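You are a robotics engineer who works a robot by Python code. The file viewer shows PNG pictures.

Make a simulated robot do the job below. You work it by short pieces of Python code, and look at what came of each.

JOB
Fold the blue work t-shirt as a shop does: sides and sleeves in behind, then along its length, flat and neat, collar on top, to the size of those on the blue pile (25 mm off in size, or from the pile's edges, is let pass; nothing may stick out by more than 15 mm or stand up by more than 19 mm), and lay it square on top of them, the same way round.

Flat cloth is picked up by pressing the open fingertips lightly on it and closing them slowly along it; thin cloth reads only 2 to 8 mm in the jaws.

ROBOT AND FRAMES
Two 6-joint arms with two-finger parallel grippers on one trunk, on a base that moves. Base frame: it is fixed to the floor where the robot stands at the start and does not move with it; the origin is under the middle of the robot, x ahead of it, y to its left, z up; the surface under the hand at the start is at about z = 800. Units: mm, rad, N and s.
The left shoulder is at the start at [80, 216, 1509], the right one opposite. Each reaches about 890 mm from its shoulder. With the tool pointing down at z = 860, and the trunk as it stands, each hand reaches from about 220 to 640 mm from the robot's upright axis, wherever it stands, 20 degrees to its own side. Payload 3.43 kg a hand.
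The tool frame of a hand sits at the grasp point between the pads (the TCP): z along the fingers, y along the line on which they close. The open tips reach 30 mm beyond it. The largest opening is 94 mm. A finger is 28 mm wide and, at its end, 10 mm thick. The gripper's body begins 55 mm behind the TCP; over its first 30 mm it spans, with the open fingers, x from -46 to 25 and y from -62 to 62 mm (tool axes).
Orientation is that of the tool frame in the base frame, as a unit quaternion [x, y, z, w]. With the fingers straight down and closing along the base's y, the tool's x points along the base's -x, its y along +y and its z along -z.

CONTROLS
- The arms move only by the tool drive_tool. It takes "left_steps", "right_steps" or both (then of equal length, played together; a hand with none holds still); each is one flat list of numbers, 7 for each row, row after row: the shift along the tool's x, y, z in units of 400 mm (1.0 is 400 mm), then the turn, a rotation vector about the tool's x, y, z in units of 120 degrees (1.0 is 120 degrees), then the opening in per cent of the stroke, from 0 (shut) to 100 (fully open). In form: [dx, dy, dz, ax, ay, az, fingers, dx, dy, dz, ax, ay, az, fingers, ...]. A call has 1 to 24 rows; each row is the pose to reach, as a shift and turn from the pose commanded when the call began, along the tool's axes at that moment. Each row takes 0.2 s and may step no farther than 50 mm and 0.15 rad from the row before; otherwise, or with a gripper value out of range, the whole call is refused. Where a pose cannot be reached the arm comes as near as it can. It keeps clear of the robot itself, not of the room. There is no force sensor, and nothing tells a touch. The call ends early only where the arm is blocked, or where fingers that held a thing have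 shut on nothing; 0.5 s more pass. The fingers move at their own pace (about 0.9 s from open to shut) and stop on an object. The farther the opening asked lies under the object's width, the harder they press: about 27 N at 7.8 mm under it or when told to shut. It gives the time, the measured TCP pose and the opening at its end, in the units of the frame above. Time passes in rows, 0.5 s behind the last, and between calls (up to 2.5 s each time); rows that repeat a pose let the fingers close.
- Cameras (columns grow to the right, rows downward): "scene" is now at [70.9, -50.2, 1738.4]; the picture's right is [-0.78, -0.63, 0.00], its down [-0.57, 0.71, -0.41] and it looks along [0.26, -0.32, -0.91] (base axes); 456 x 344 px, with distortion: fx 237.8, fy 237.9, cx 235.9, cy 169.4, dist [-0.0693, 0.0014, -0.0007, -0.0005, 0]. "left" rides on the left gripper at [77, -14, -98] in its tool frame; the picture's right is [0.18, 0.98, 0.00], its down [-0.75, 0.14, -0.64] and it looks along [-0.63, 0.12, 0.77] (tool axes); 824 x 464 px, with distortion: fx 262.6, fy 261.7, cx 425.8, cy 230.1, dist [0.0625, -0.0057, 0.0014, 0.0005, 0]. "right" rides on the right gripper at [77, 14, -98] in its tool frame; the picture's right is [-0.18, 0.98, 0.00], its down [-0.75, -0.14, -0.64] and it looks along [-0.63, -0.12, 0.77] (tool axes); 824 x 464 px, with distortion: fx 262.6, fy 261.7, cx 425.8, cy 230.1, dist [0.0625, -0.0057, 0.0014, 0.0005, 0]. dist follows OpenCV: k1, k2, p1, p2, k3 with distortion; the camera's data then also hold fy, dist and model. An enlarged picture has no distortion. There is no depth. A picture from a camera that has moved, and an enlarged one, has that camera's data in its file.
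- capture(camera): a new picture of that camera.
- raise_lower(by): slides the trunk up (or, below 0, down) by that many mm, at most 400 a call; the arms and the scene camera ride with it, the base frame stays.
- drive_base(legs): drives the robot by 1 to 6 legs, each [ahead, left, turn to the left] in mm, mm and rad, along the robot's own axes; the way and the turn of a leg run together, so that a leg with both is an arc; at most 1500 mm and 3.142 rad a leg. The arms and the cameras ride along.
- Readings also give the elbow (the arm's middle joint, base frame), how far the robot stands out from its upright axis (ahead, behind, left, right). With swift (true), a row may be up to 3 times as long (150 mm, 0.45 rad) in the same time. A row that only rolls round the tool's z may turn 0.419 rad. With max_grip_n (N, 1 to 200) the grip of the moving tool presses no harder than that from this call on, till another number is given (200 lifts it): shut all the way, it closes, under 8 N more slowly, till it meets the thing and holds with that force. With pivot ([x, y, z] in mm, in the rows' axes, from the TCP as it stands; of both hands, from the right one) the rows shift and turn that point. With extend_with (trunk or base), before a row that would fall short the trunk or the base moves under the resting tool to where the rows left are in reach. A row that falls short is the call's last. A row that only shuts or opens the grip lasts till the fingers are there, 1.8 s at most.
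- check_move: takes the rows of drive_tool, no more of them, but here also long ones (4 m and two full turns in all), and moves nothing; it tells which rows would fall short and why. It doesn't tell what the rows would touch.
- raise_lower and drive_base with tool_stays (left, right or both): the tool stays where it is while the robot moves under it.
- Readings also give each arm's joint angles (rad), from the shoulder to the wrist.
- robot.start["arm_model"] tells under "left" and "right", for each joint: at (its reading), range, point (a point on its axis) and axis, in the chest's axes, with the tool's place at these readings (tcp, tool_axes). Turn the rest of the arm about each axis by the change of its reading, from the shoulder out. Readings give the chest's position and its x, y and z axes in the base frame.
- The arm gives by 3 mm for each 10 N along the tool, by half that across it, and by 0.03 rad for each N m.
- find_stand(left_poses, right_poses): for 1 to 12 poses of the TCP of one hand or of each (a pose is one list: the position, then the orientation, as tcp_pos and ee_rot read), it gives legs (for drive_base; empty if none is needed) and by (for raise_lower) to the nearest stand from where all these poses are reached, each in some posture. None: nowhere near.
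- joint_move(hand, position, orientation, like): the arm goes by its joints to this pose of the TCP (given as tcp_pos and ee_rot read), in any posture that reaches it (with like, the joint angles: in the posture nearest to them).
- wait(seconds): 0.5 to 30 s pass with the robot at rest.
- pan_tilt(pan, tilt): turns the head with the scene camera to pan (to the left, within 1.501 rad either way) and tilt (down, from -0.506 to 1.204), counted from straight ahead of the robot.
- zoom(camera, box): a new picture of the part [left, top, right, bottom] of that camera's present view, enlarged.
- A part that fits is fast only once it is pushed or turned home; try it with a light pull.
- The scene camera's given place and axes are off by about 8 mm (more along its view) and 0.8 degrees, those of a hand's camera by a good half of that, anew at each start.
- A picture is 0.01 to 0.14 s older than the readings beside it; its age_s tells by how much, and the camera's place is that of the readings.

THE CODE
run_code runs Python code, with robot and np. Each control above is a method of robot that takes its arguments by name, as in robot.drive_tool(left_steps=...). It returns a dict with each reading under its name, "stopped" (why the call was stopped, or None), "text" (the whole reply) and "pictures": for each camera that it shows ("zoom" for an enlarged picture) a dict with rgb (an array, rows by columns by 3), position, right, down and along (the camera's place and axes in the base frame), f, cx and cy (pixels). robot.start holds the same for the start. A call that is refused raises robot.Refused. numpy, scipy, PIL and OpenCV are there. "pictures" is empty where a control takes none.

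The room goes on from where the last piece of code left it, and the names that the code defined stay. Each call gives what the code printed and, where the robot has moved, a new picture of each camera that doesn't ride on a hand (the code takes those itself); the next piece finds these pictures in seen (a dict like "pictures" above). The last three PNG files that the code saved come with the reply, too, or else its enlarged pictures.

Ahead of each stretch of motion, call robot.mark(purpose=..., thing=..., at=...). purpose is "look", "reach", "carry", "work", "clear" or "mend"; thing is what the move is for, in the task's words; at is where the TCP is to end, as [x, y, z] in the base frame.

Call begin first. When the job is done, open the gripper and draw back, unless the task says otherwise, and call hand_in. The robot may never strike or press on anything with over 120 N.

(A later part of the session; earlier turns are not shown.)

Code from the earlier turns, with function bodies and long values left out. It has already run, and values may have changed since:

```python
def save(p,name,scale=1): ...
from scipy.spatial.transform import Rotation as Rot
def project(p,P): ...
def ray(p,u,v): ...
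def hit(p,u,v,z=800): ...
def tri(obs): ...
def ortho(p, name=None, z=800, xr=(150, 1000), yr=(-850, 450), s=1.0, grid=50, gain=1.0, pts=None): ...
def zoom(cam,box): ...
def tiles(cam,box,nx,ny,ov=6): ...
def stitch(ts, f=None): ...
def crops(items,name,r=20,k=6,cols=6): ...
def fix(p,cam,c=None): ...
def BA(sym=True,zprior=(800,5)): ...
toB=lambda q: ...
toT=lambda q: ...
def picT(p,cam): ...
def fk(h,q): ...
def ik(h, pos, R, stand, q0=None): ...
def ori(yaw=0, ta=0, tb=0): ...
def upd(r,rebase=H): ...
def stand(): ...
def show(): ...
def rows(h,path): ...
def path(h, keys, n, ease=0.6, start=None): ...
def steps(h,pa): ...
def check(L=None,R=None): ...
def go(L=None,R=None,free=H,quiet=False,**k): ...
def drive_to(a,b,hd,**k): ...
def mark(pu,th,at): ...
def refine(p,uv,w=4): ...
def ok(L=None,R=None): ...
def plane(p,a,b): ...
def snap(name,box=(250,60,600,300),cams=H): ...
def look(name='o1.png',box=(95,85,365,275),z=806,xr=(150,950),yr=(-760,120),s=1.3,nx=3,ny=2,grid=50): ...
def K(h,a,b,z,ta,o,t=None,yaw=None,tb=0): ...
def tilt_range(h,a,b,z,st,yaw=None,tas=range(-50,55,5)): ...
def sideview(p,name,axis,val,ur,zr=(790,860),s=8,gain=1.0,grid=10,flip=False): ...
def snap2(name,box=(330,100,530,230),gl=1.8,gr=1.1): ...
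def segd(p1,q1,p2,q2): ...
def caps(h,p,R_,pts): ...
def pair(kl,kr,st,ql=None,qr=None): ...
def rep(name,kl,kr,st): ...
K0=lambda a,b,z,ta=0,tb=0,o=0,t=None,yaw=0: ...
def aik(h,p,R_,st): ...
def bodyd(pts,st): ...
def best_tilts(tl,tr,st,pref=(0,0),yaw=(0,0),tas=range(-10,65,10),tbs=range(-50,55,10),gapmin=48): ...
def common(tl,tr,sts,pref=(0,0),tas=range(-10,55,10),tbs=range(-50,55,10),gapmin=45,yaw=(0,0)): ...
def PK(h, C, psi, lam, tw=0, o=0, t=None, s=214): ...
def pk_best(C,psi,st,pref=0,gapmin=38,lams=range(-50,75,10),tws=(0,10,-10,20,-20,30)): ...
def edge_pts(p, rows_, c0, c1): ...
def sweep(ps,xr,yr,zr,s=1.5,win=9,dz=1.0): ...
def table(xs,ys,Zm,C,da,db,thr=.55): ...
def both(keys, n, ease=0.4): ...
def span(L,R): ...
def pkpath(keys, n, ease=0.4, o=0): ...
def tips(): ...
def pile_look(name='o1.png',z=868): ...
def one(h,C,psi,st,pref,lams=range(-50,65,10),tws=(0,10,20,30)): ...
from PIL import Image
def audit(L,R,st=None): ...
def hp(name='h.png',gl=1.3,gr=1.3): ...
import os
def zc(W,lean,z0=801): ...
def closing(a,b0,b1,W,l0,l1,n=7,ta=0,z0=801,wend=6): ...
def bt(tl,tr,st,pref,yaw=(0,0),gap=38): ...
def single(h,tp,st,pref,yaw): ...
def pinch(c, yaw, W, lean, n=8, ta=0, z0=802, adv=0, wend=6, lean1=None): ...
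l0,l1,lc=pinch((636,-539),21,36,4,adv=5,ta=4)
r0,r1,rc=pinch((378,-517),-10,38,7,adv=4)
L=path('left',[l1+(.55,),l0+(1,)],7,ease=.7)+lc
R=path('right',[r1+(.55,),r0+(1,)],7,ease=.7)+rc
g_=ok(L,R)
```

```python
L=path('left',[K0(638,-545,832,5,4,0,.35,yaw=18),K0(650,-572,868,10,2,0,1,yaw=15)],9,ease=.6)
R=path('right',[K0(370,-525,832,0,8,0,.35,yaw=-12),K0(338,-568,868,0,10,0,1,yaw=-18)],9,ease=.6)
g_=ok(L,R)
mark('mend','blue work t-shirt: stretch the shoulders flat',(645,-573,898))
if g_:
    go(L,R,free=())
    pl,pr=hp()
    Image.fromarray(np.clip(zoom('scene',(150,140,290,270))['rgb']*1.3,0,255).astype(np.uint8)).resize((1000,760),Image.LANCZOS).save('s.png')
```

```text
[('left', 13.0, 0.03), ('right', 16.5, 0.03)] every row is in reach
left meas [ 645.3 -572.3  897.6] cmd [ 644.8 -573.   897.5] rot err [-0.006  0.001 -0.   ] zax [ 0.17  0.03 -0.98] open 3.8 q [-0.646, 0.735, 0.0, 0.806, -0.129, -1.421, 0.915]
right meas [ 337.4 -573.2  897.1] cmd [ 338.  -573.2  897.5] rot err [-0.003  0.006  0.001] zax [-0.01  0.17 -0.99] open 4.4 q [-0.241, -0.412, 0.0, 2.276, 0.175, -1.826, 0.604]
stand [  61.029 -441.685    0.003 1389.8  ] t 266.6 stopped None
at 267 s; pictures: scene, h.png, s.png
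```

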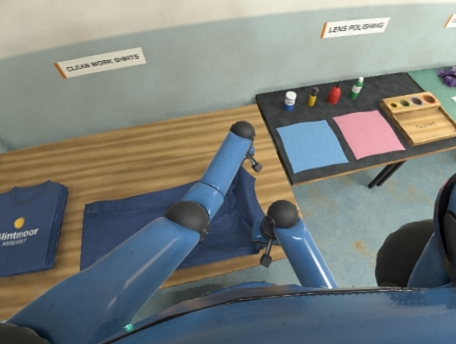

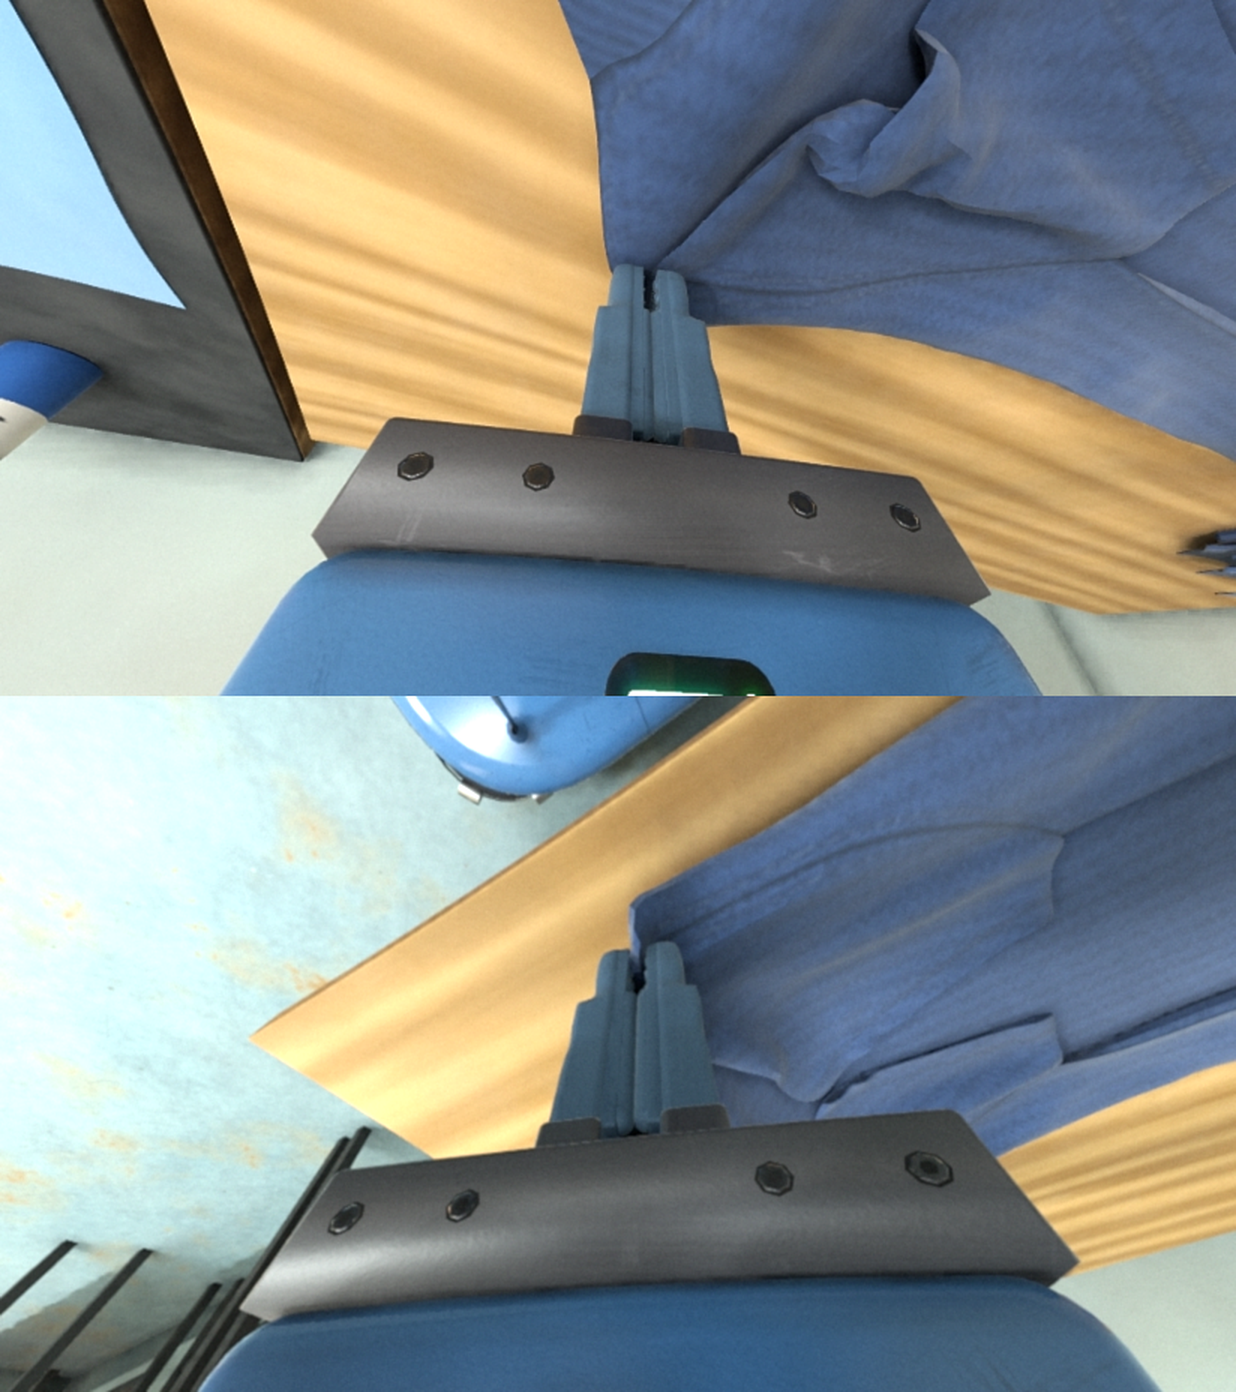

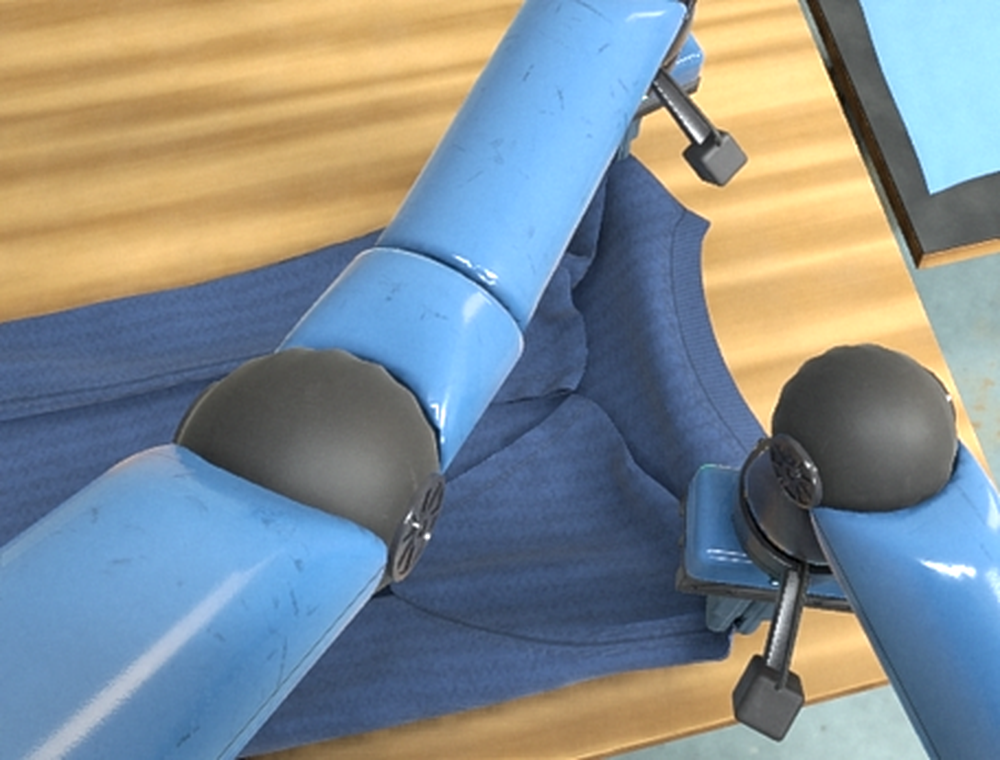

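```python
zs_=zoom('scene',(222,160,282,240));zl=zoom('left',(300,0,520,200))
PS=picT(zs_,'scene');PL=picT(zl,'left')
Zm,C,xs,ys=None,None,None,None
ims=[]
for z in (835,850,865):
    ims.append(np.vstack([ortho(P,None,z=z,xr=(540,660),yr=(-640,-520),s=4,grid=0,gain=1.5) for P in (PS,PL)]))
Image.fromarray(np.hstack(ims)).save('o1.png')
```

```text
at 267 s; pictures: o1.png
```

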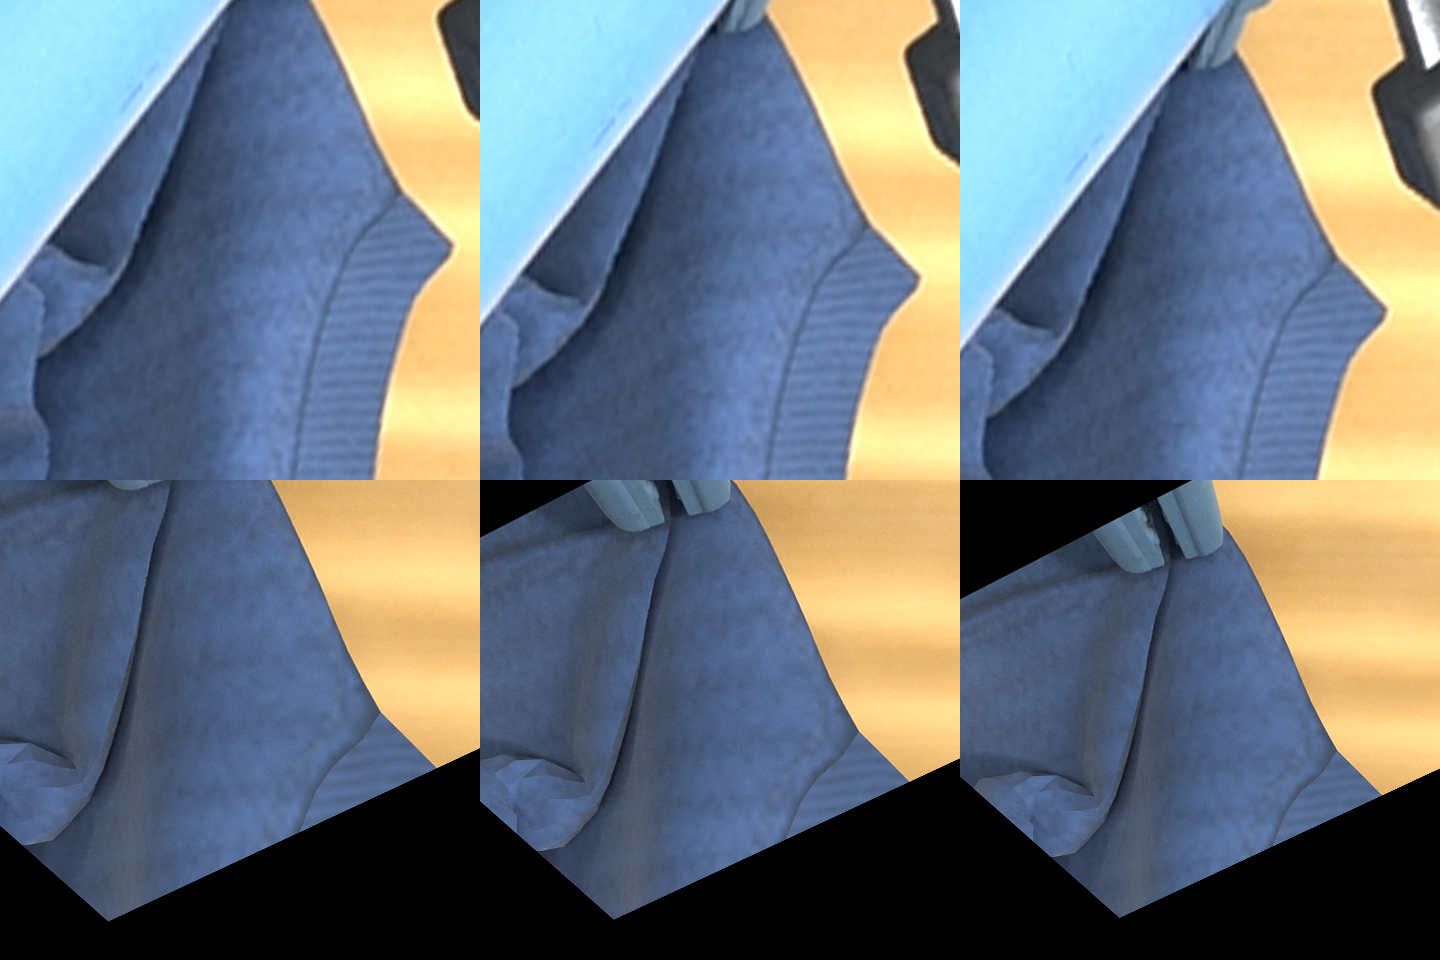

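```python
L=path('left',[K0(651,-598,838,16,-2,0,.5,yaw=15),K0(652,-612,812,20,-6,0,1,yaw=15)],7,ease=.6)
R=path('right',[K0(337,-592,838,0,16,0,.5,yaw=-18),K0(336,-606,811,0,22,0,1,yaw=-18)],7,ease=.6)
g_=ok(L,R)
if g_:
    go(L,R,free=())
    S=look('o1.png',box=(65,140,290,290),z=810,xr=(270,750),yr=(-700,140),s=1.8,nx=4,ny=3)
    pl,pr=hp()
```

```text
[('left', 15.0, 0.05), ('right', 16.4, 0.047)] every row is in reach
left meas [ 641.5 -609.   840.2] cmd [ 641.7 -609.1  840. ] rot err [-0.    -0.003 -0.002] zax [ 0.34 -0.1  -0.93] open 3.8 q [-0.703, 0.696, 0.0, 0.66, -0.171, -1.026, 1.042]
right meas [ 335.  -617.   838.3] cmd [ 336.  -617.2  838.8] rot err [ 0.     0.006 -0.001] zax [-0.01  0.37 -0.93] open 4.4 q [0.188, -0.44, 0.0, 2.072, 0.38, -1.702, 0.168]
stand [  60.749 -441.83     0.003 1389.8  ] t 269.1 stopped None
at 269 s; pictures: scene, o1.png, h.png
```

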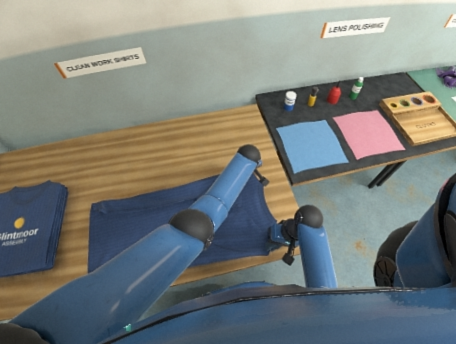

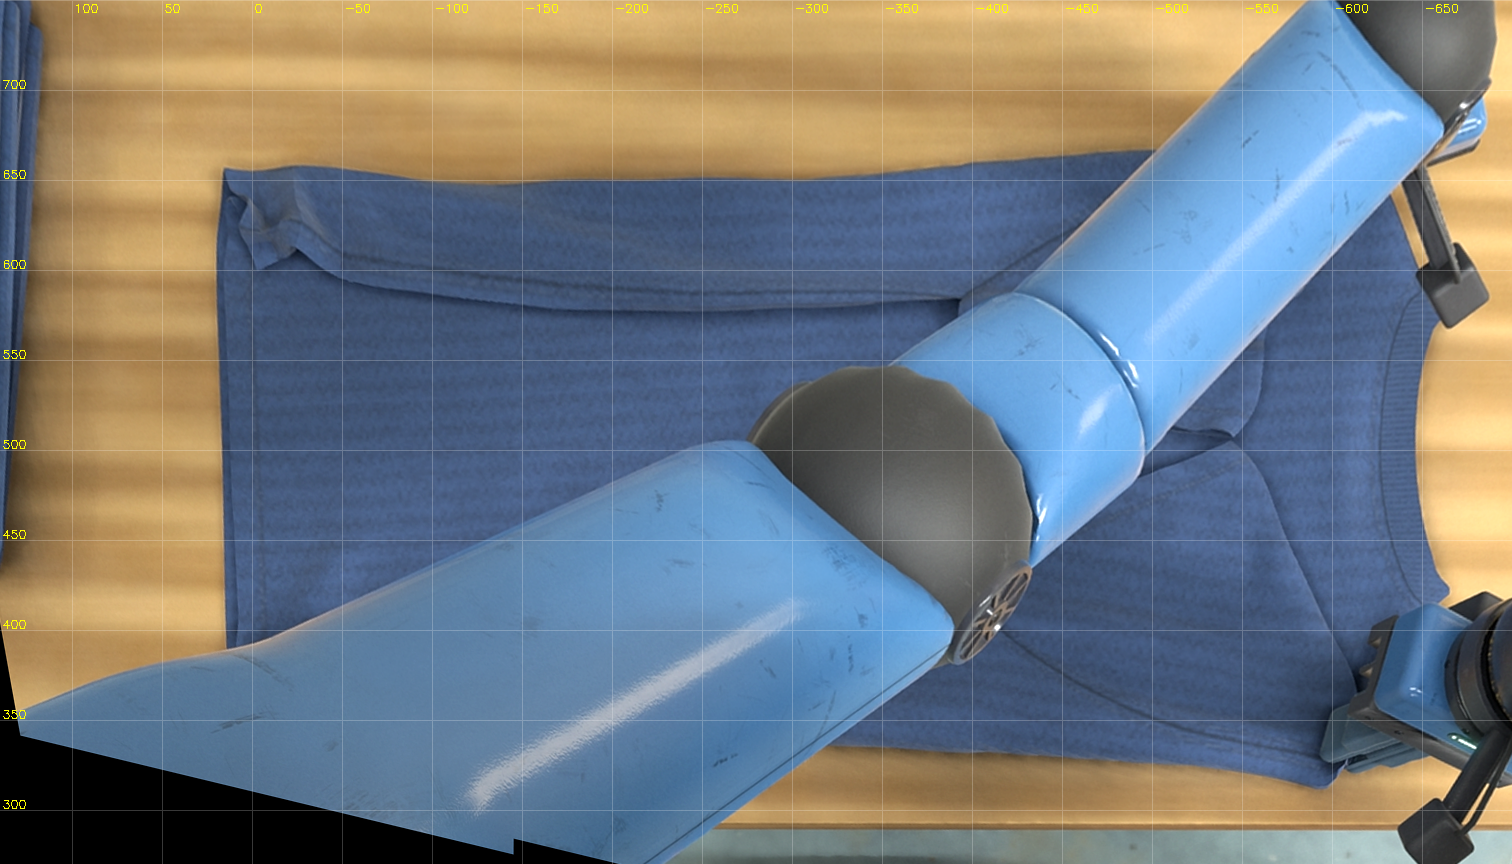

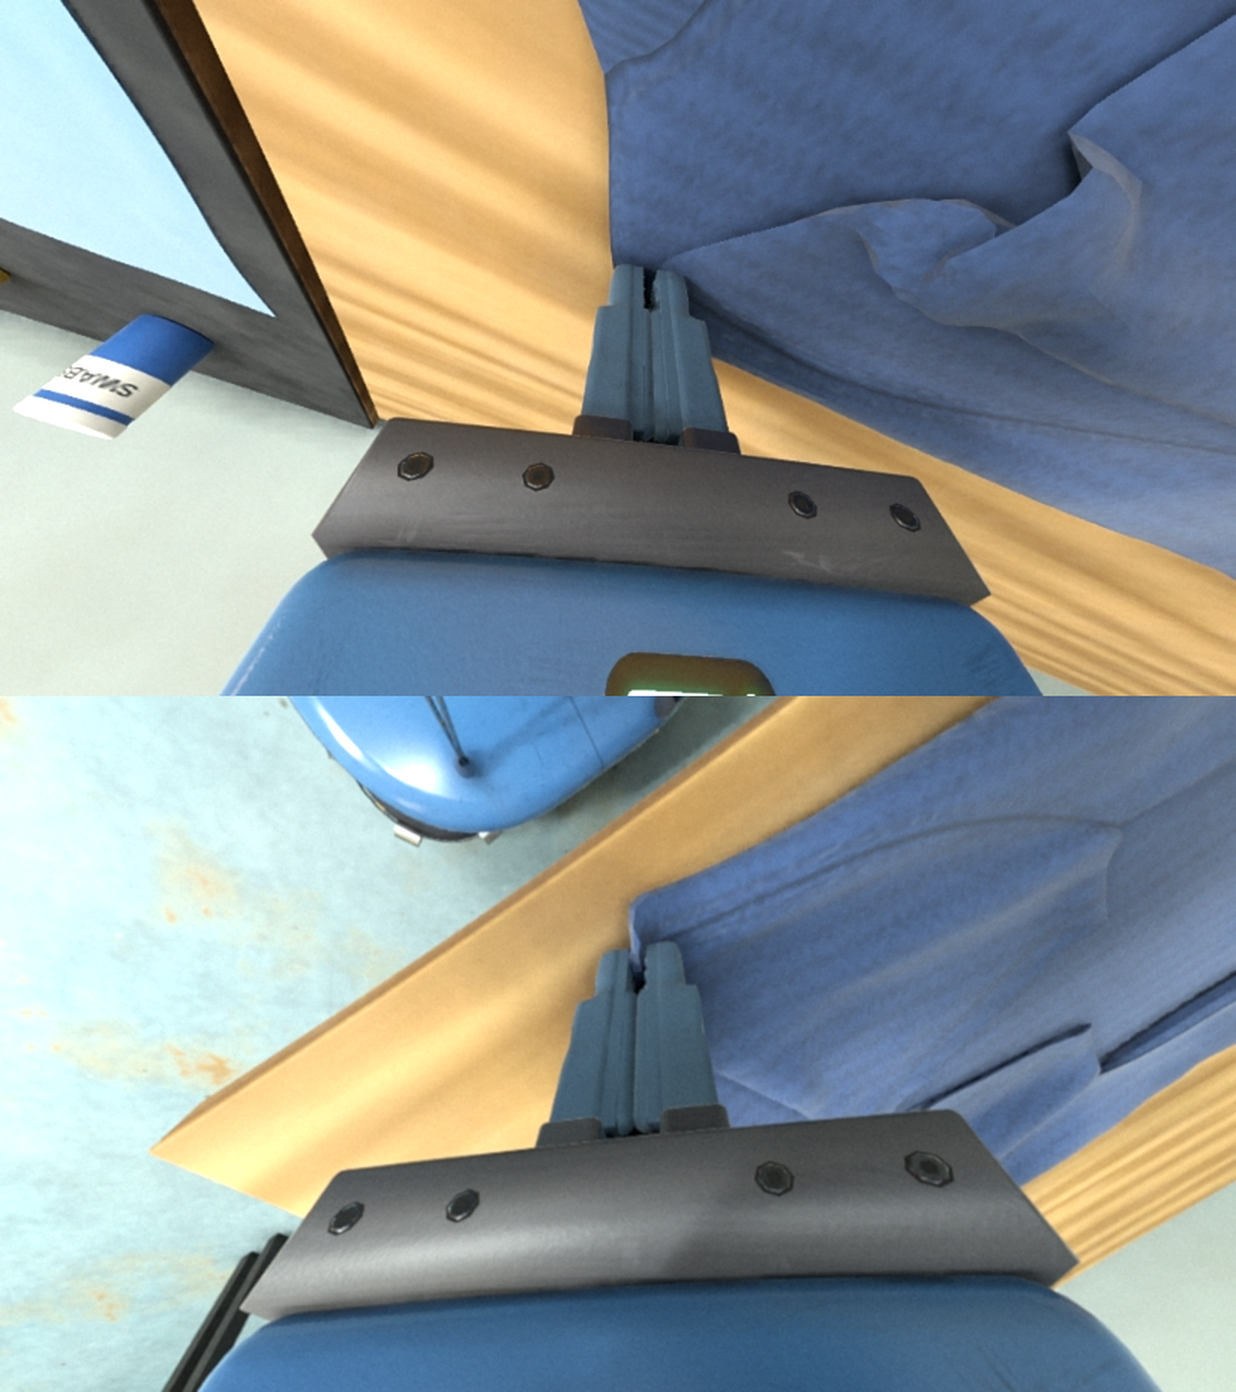

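```python
L=path('left',[K0(654,-620,814,20,-6,26,.17,yaw=15),K0(640,-600,880,14,-4,32,.33,yaw=10),K0(520,-290,915,0,0,32,.68,yaw=-45),K0(410,-12,890,-15,0,32,1,yaw=-90)],24,ease=.15)
R=path('right',[K0(333,-615,813,0,22,26,.17,yaw=-18),K0(338,-625,875,0,14,32,.33,yaw=-14),K0(390,-615,905,4,6,32,.62,yaw=28),K0(470,-560,895,15,0,32,1,yaw=88)],24,ease=.15)
g_=ok(L,R);print([x[2] for x in audit(L,R)])
```

```text
[('left', 55.7, 0.137), ('right', 22.6, 0.13)] left hand would fall short: row 16, 17, 18, 19, 20, 21, 22, 23, 24 (row 16: joint 5 at its end (1 is at the shoulder); short by 34.0 mm and 0.105 rad; the last pose is in reach with the trunk moved by 50.0 mm; with extend_with the robot looks for a place from which the rows are in reach)
[122, 123, 124, 125, 125, 124, 123, 120, 118, 120, 134, 154, 164, 185, 212, 237, 264, 290, 307, 307, 307, 307, 307, 307]
at 269 s; pictures: scene
```

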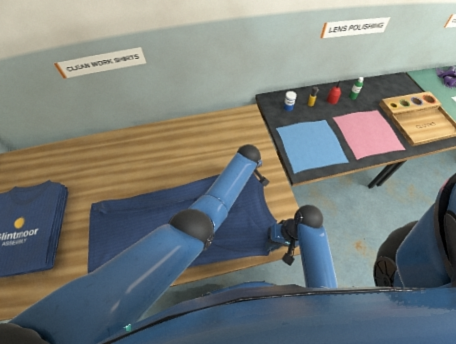

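```python
L=path('left',[K0(654,-620,814,20,-6,26,.17,yaw=15),K0(640,-600,870,14,-4,32,.33,yaw=10),K0(560,-370,885,8,0,32,.68,yaw=-40),K0(490,-110,880,0,0,32,1,yaw=-85)],24,ease=.15)
g_=ok(L,R)
mark('mend','blue work t-shirt: far sleeve, to turn it out of the way',(462,-560,924))
if g_:
    go(L,R)
    S=look('o1.png',box=(65,140,290,290),z=810,xr=(270,750),yr=(-700,140),s=1.8,nx=4,ny=3)
    pl,pr=hp()
```

```text
[('left', 40.2, 0.122), ('right', 22.6, 0.13)] every row is in reach
left meas [ 489.9 -109.8  909.1] cmd [ 490. -110.  910.] rot err [-0.004 -0.002  0.004] zax [ 0. -0. -1.] open 33.0 q [0.321, 0.063, 0.0, 1.888, 0.005, -1.951, -1.801]
right meas [ 462.3 -559.9  922.3] cmd [ 462.2 -560.   924. ] rot err [-0.003  0.01  -0.003] zax [ 0.25 -0.   -0.97] open 32.8 q [-0.346, -0.152, 0.0, 2.14, -0.091, -1.752, -1.211]
stand [  60.78  -442.028    0.003 1389.9  ] t 274.4 stopped None
at 274 s; pictures: scene, o1.png, h.png
```

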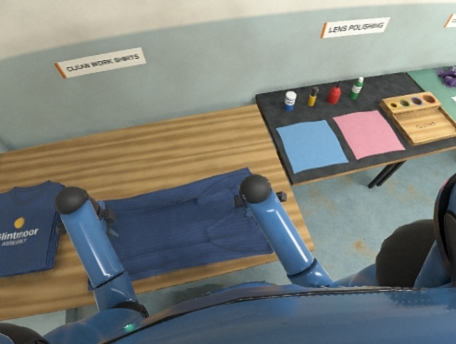

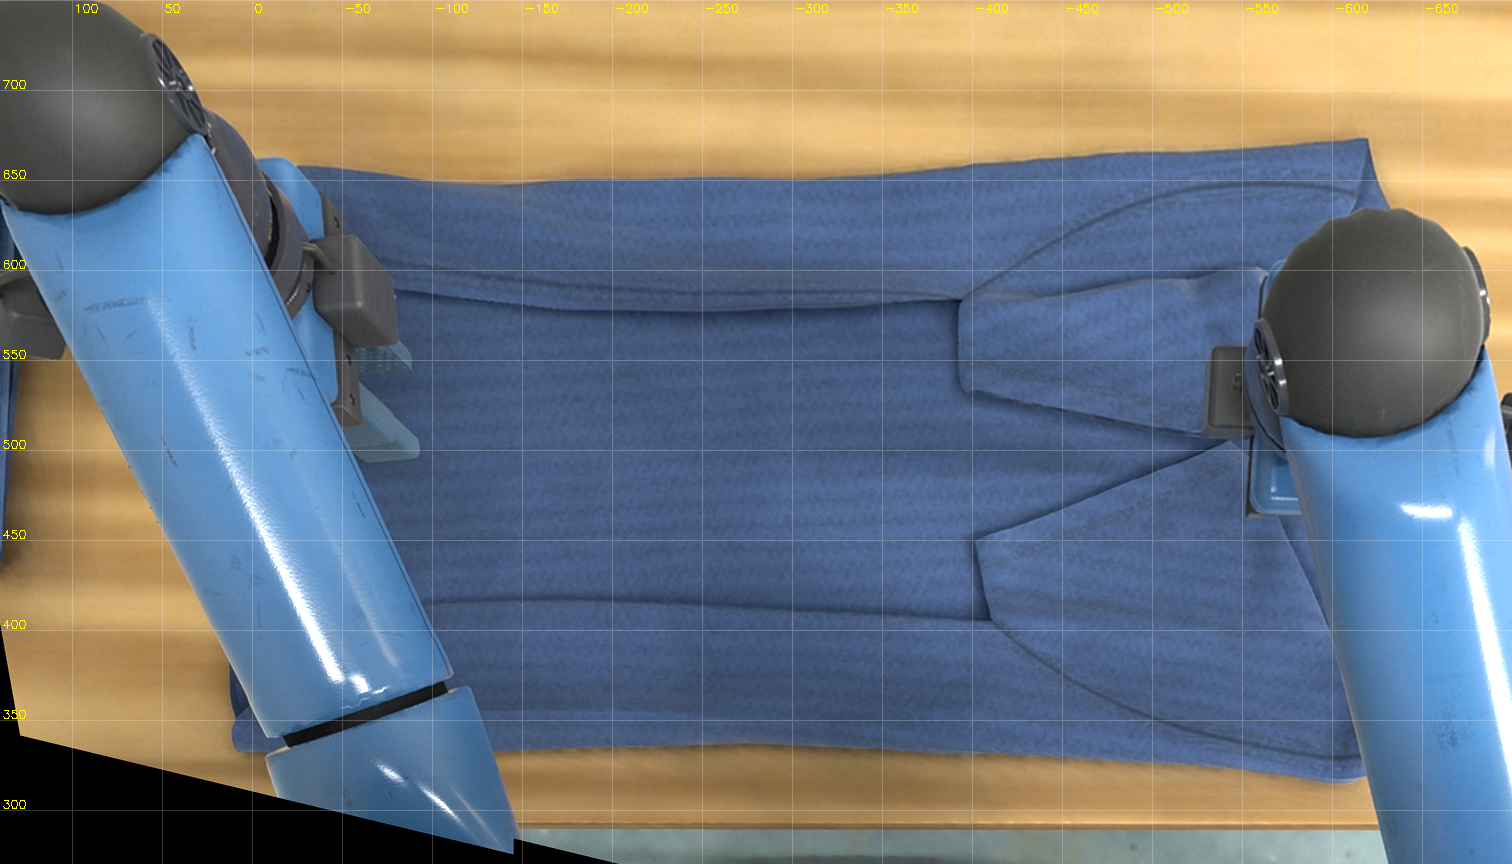

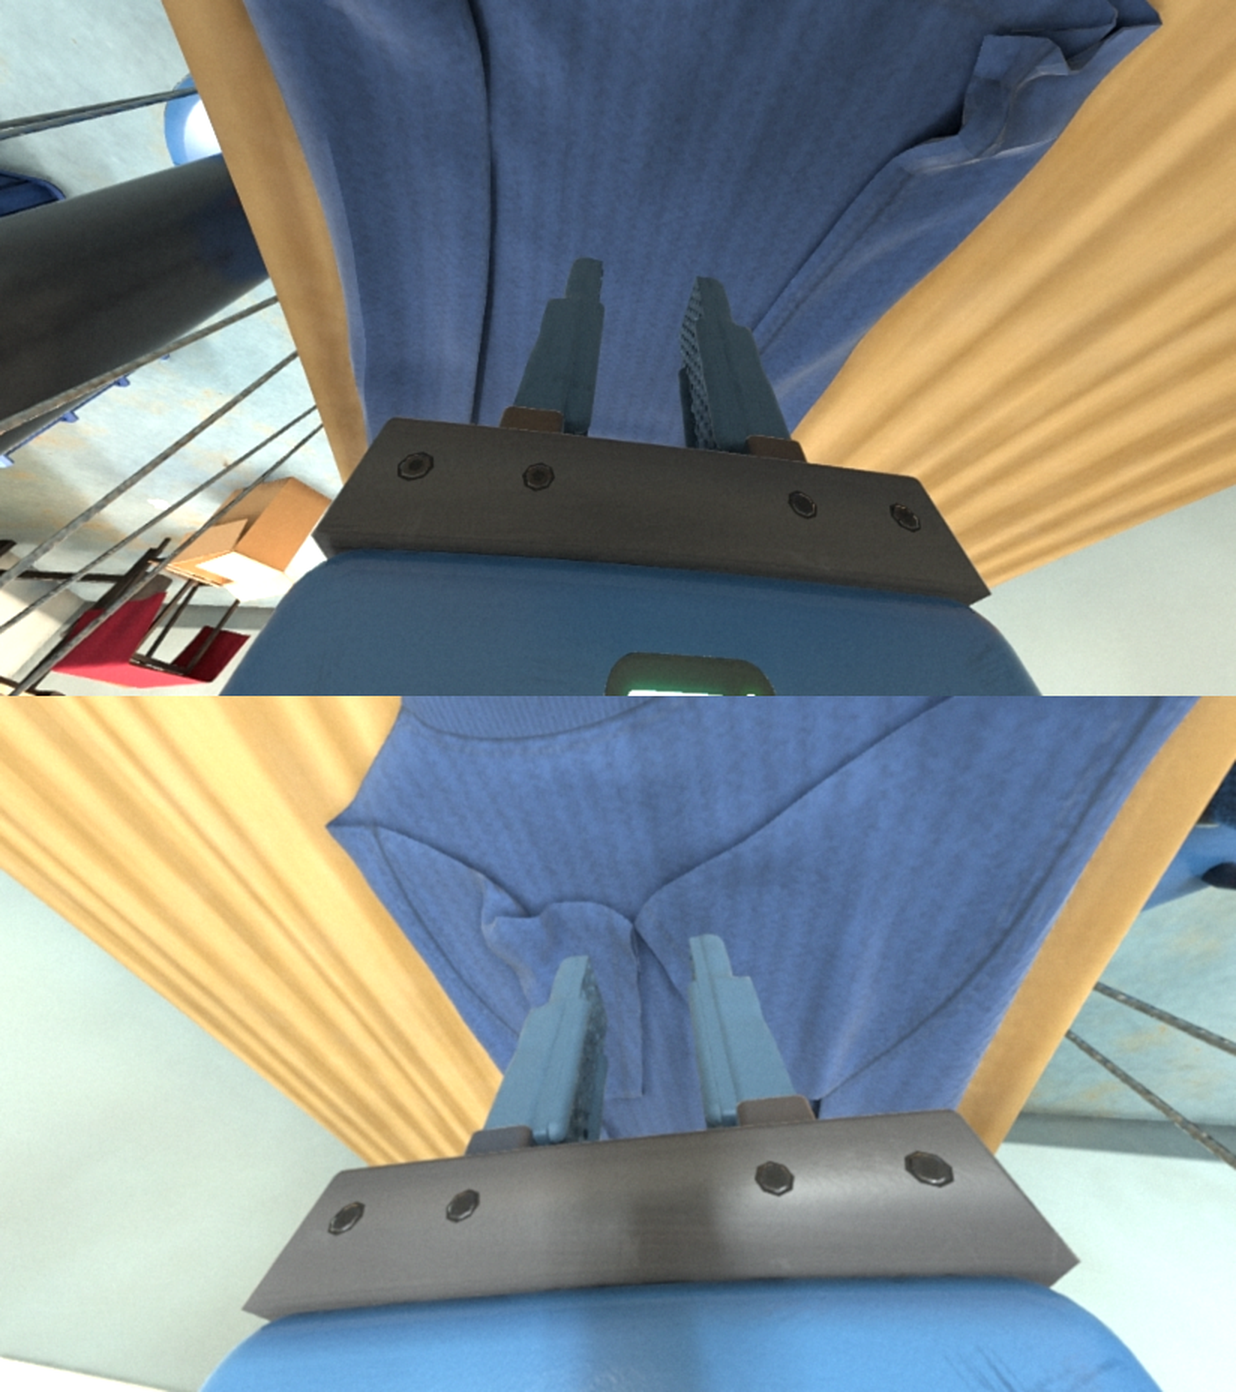

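```python
zr=zoom('right',(300,90,520,280));PR=picT(zr,'right')
Image.fromarray(np.clip(zr['rgb']*1.1,0,255).astype(np.uint8)).resize((1400,int(1400*zr['rgb'].shape[0]/zr['rgb'].shape[1])),Image.LANCZOS).save('z.png')
zs_=zoom('scene',(200,170,270,250));PS=picT(zs_,'scene')
ortho(PR,'a.png',z=812,xr=(450,620),yr=(-600,-460),s=5,grid=10,gain=1.1)
ortho(PS,'b.png',z=812,xr=(450,620),yr=(-600,-460),s=5,grid=10,gain=1.5)
Image.fromarray(np.hstack([np.array(Image.open(f)) for f in('a.png','b.png')])).save('o1.png')
for f in('a.png','b.png'): os.remove(f)
print(PR['position'],PS['position'])
xs,ys,Zm,C=sweep([PR,PS],(460,610),(-550,-470),(798,850),s=1.5,win=7);table(xs,ys,Zm,C,12,12,.5)
```

```text
[ 421.90573433 -631.94945898 1013.34052769] [ 165.49477093 -456.71456768 1643.41021348]
      -474  -482  -490  -498  -506  -514  -522  -530  -538  -546
 606     .     .     .   831   831   842     .   845   846   848
 598     .     .     .   831   815   813   814   816   833   833
 590     .     .     .   819   817   814   815   833   833   829
 582     .     .     .     .     .   818     .     .     .     .
 574     .     .     .     .   825     .     .     .     .     .
 566     .     .     .     .   817     .     .   821   846     .
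 558     .     .     .     .     .     .     .     .     .   822
 550     .     .     .     .     .     .     .     .     .   825
 542     .     .     .     .     .     .     .   821     .     .
 534     .   837     .     .     .     .   803     .     .     .
 526   836     .     .     .     .     .     .     .     .     .
 518   838     .     .     .     .     .     .     .     .     .
 510   837   838   838   840   841   841     .   799     .     .
 502   837   839   842   845   847   798   801   801     .     .
 494   840   840   800   798   849   798   800   803     .     .
 486   798   798   800   802     .     .     .   799     .     .
 478   799   799     .   842     .     .     .     .     .     .
 470   823     .     .     .     .     .     .     .     .   824
 462   798     .     .     .     .     .   844   808     .   843
at 274 s; pictures: z.png, o1.png
```

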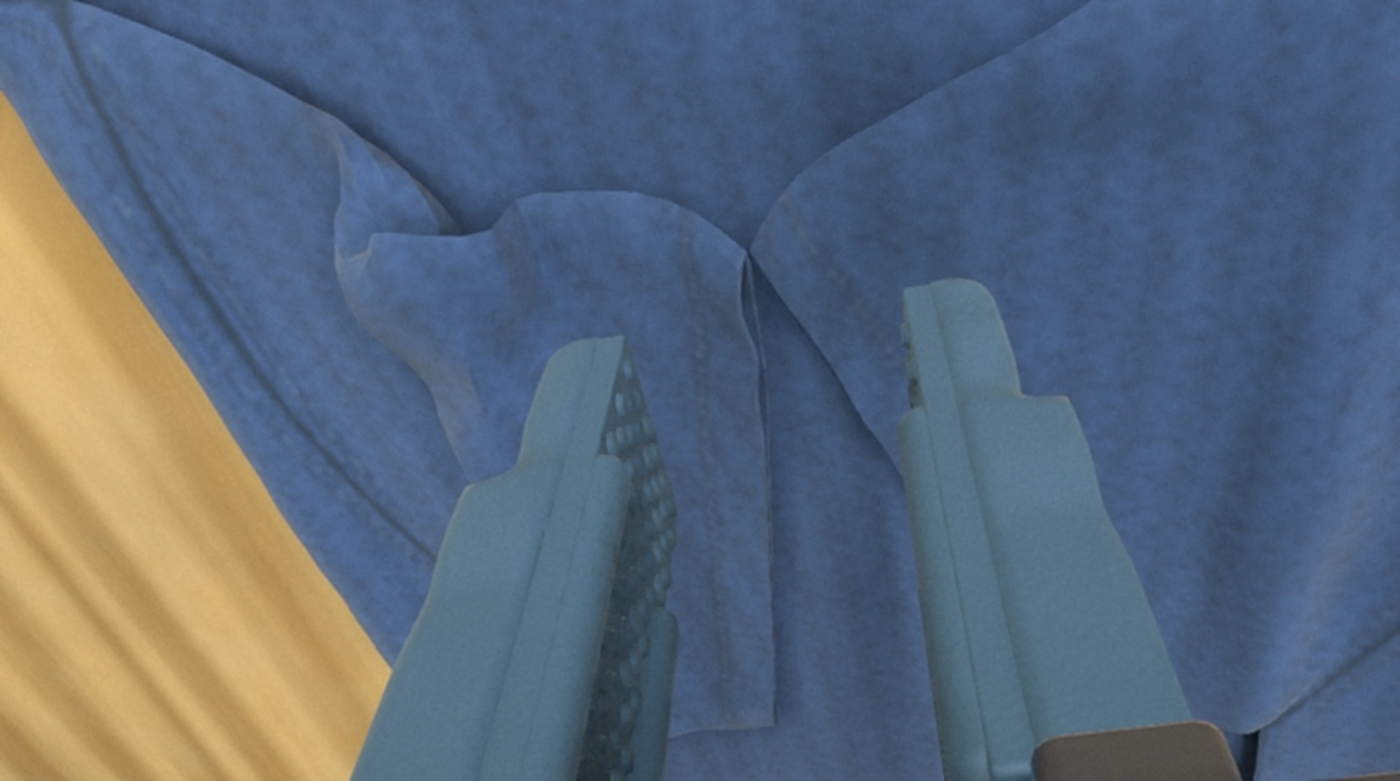

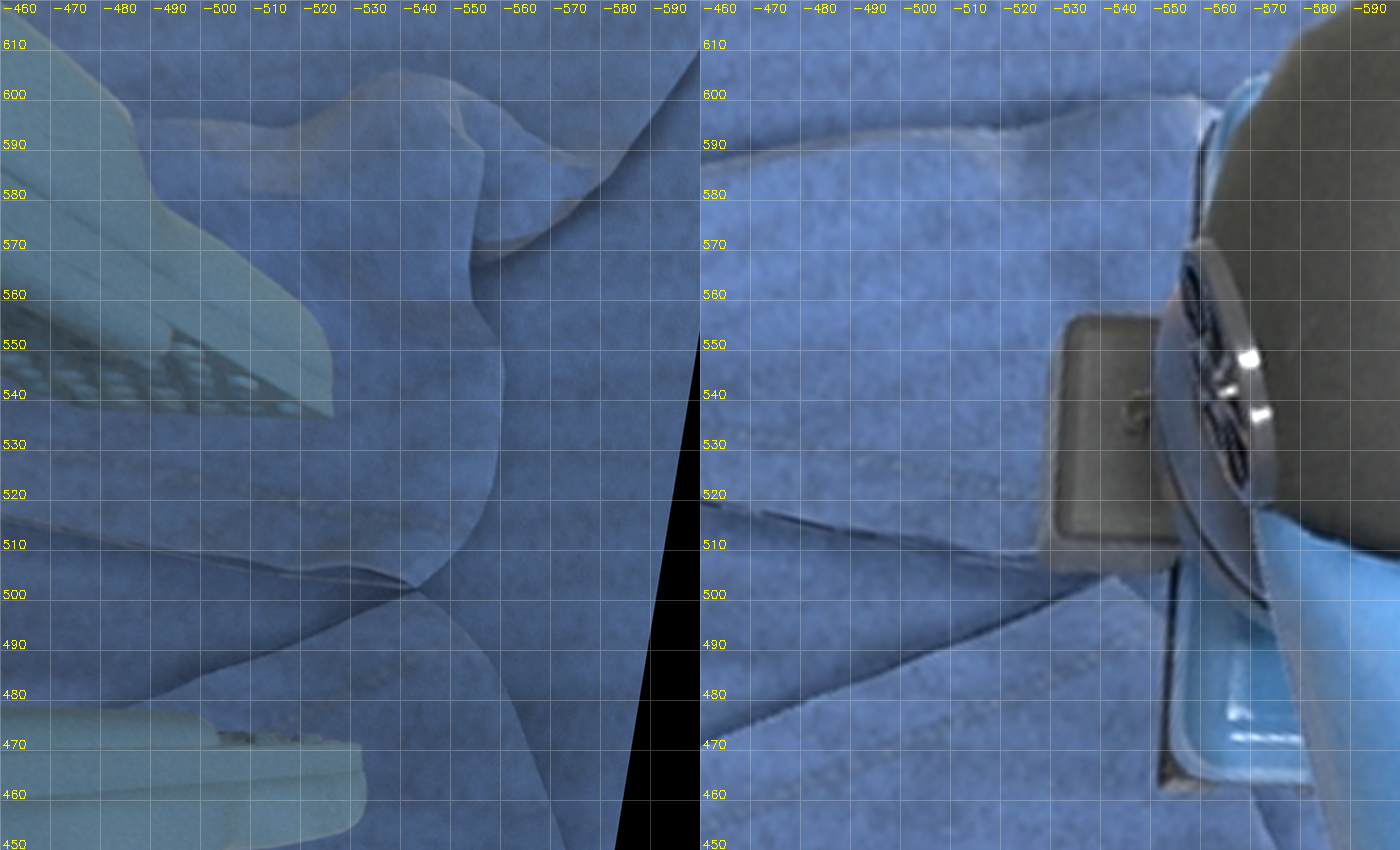

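```python
R=path('right',[K0(500,-534,845,20,0,32,.5,yaw=80),K0(512,-531,813,20,0,32,1,yaw=79)],8,ease=.7)
R+=[K0(512+5*f,-531,813-4*f,20,0,w,yaw=79) for f,w in((.2,27),(.4,21),(.6,15),(.8,9),(1,0),(1,0),(1,0))]
L=path('left',[K0(415,-5,872,-14,0,32,1,yaw=-90)],15,ease=.5)
g_=ok(L,R)
mark('mend','blue work t-shirt: far sleeve, to turn it out of the way',(507,-531,837))
if g_:
    go(L,R,free=('left',))
    zs=snap2('z.png',box=(300,60,560,240),gl=1.6,gr=1.3)
```

```text
[('left', 12.5, 0.026), ('right', 20.8, 0.069)] left hand would fall short: row 7, 8, 9, 10, 11, 12, 13, 14, 15 (row 7: joint 5 at its end (1 is at the shoulder); short by 12.0 mm and 0.035 rad; the last pose is in reach with the trunk moved by 50.0 mm; with extend_with the robot looks for a place from which the rows are in reach)
at 274 s; pictures: scene
```

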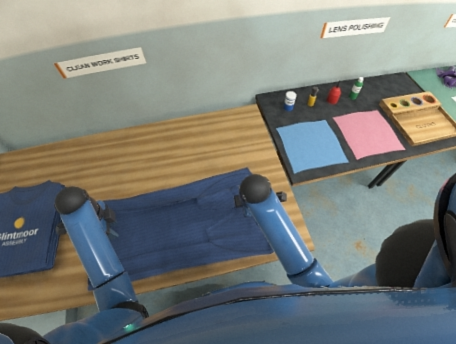

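```python
L=path('left',[K0(412,-5,866,-2,0,32,1,yaw=-90)],15,ease=.5)
g_=ok(L,R)
if g_:
    go(L,R,free=('left',))
    zs=snap2('z.png',box=(300,60,560,240),gl=1.6,gr=1.3)
```

```text
[('left', 13.0, 0.01), ('right', 20.8, 0.069)] every row is in reach
left meas [413.2  -4.4 896.2] cmd [413.  -5. 896.] rot err [0.003 0.002 0.001] zax [-0.04  0.   -1.  ] open 33.0 q [0.663, 0.024, 0.0, 1.892, -0.026, -1.943, -2.244]
right meas [ 505.9 -530.1  838.1] cmd [ 506.7 -531.   837.2] rot err [ 0.002 -0.004  0.001] zax [ 0.35  0.   -0.94] open 2.5 q [-0.405, -0.101, 0.0, 1.803, -0.14, -1.377, -0.965]
stand [  60.603 -441.549    0.003 1389.9  ] t 277.7 stopped None
at 278 s; pictures: scene, z.png
```

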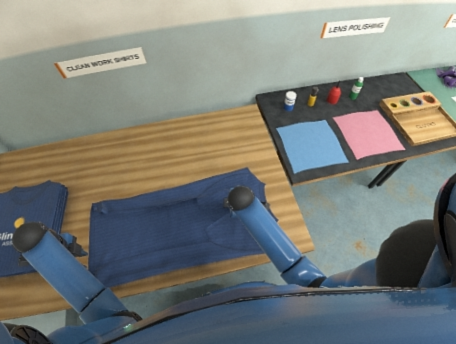

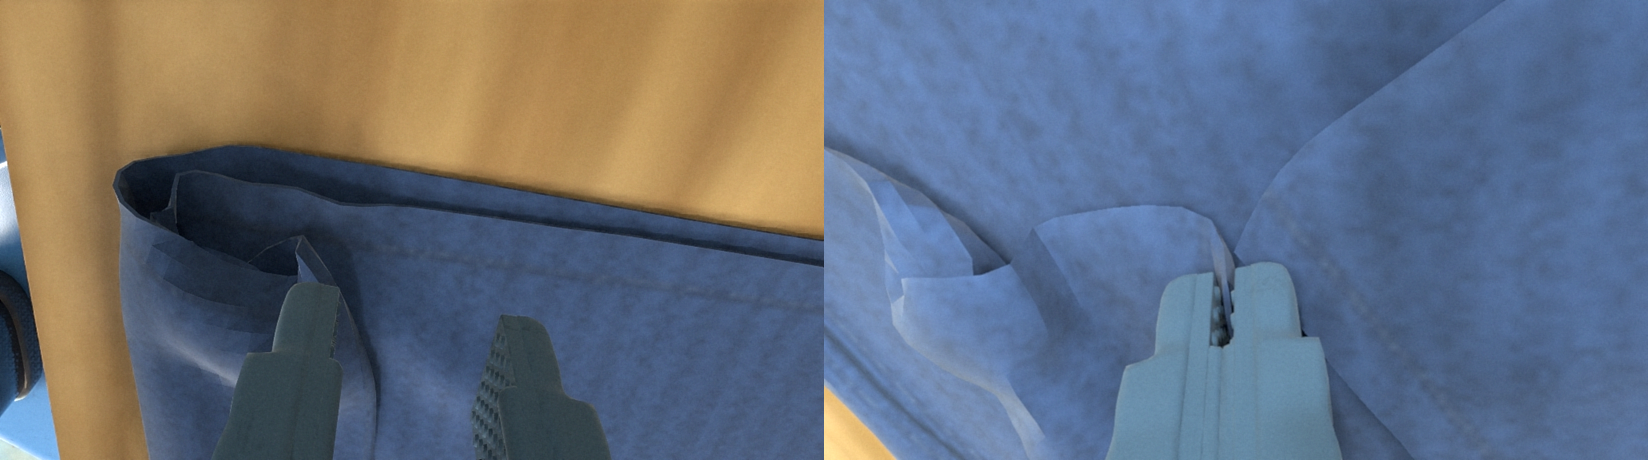

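```python
R=path('right',[K0(535,-534,862,16,0,0,.22,yaw=82),K0(612,-540,930,10,0,0,.52,yaw=88),K0(685,-542,880,8,0,0,.78,yaw=92),K0(735,-542,820,12,0,0,1,yaw=95)],16,ease=.5)
g_=ok(None,R)
mark('mend','blue work t-shirt: far sleeve, to turn it out of the way',(729,-542,849))
if g_:
    go(None,R,free=('left',))
    S=look('o1.png',box=(150,130,300,270),z=810,xr=(290,820),yr=(-700,-250),s=2,nx=3,ny=3)
    pl,pr=hp()
```

```text
[('right', 36.1, 0.046)] every row is in reach
left meas [413.7  -4.8 896.2] cmd [413.2  -4.4 896.2] rot err [0. 0. 0.] zax [-0.04  0.   -1.  ] open 33.0 q [0.663, 0.024, 0.0, 1.892, -0.028, -1.943, -2.244]
right meas [ 729.1 -540.9  851. ] cmd [ 728.8 -542.   849.3] rot err [-0.001 -0.006  0.002] zax [ 0.21 -0.   -0.98] open 2.5 q [-0.208, 0.63, 0.0, 0.843, -0.047, -1.264, -1.442]
stand [  61.029 -441.685    0.003 1389.8  ] t 281.5 stopped None
at 282 s; pictures: scene, o1.png, h.png
```

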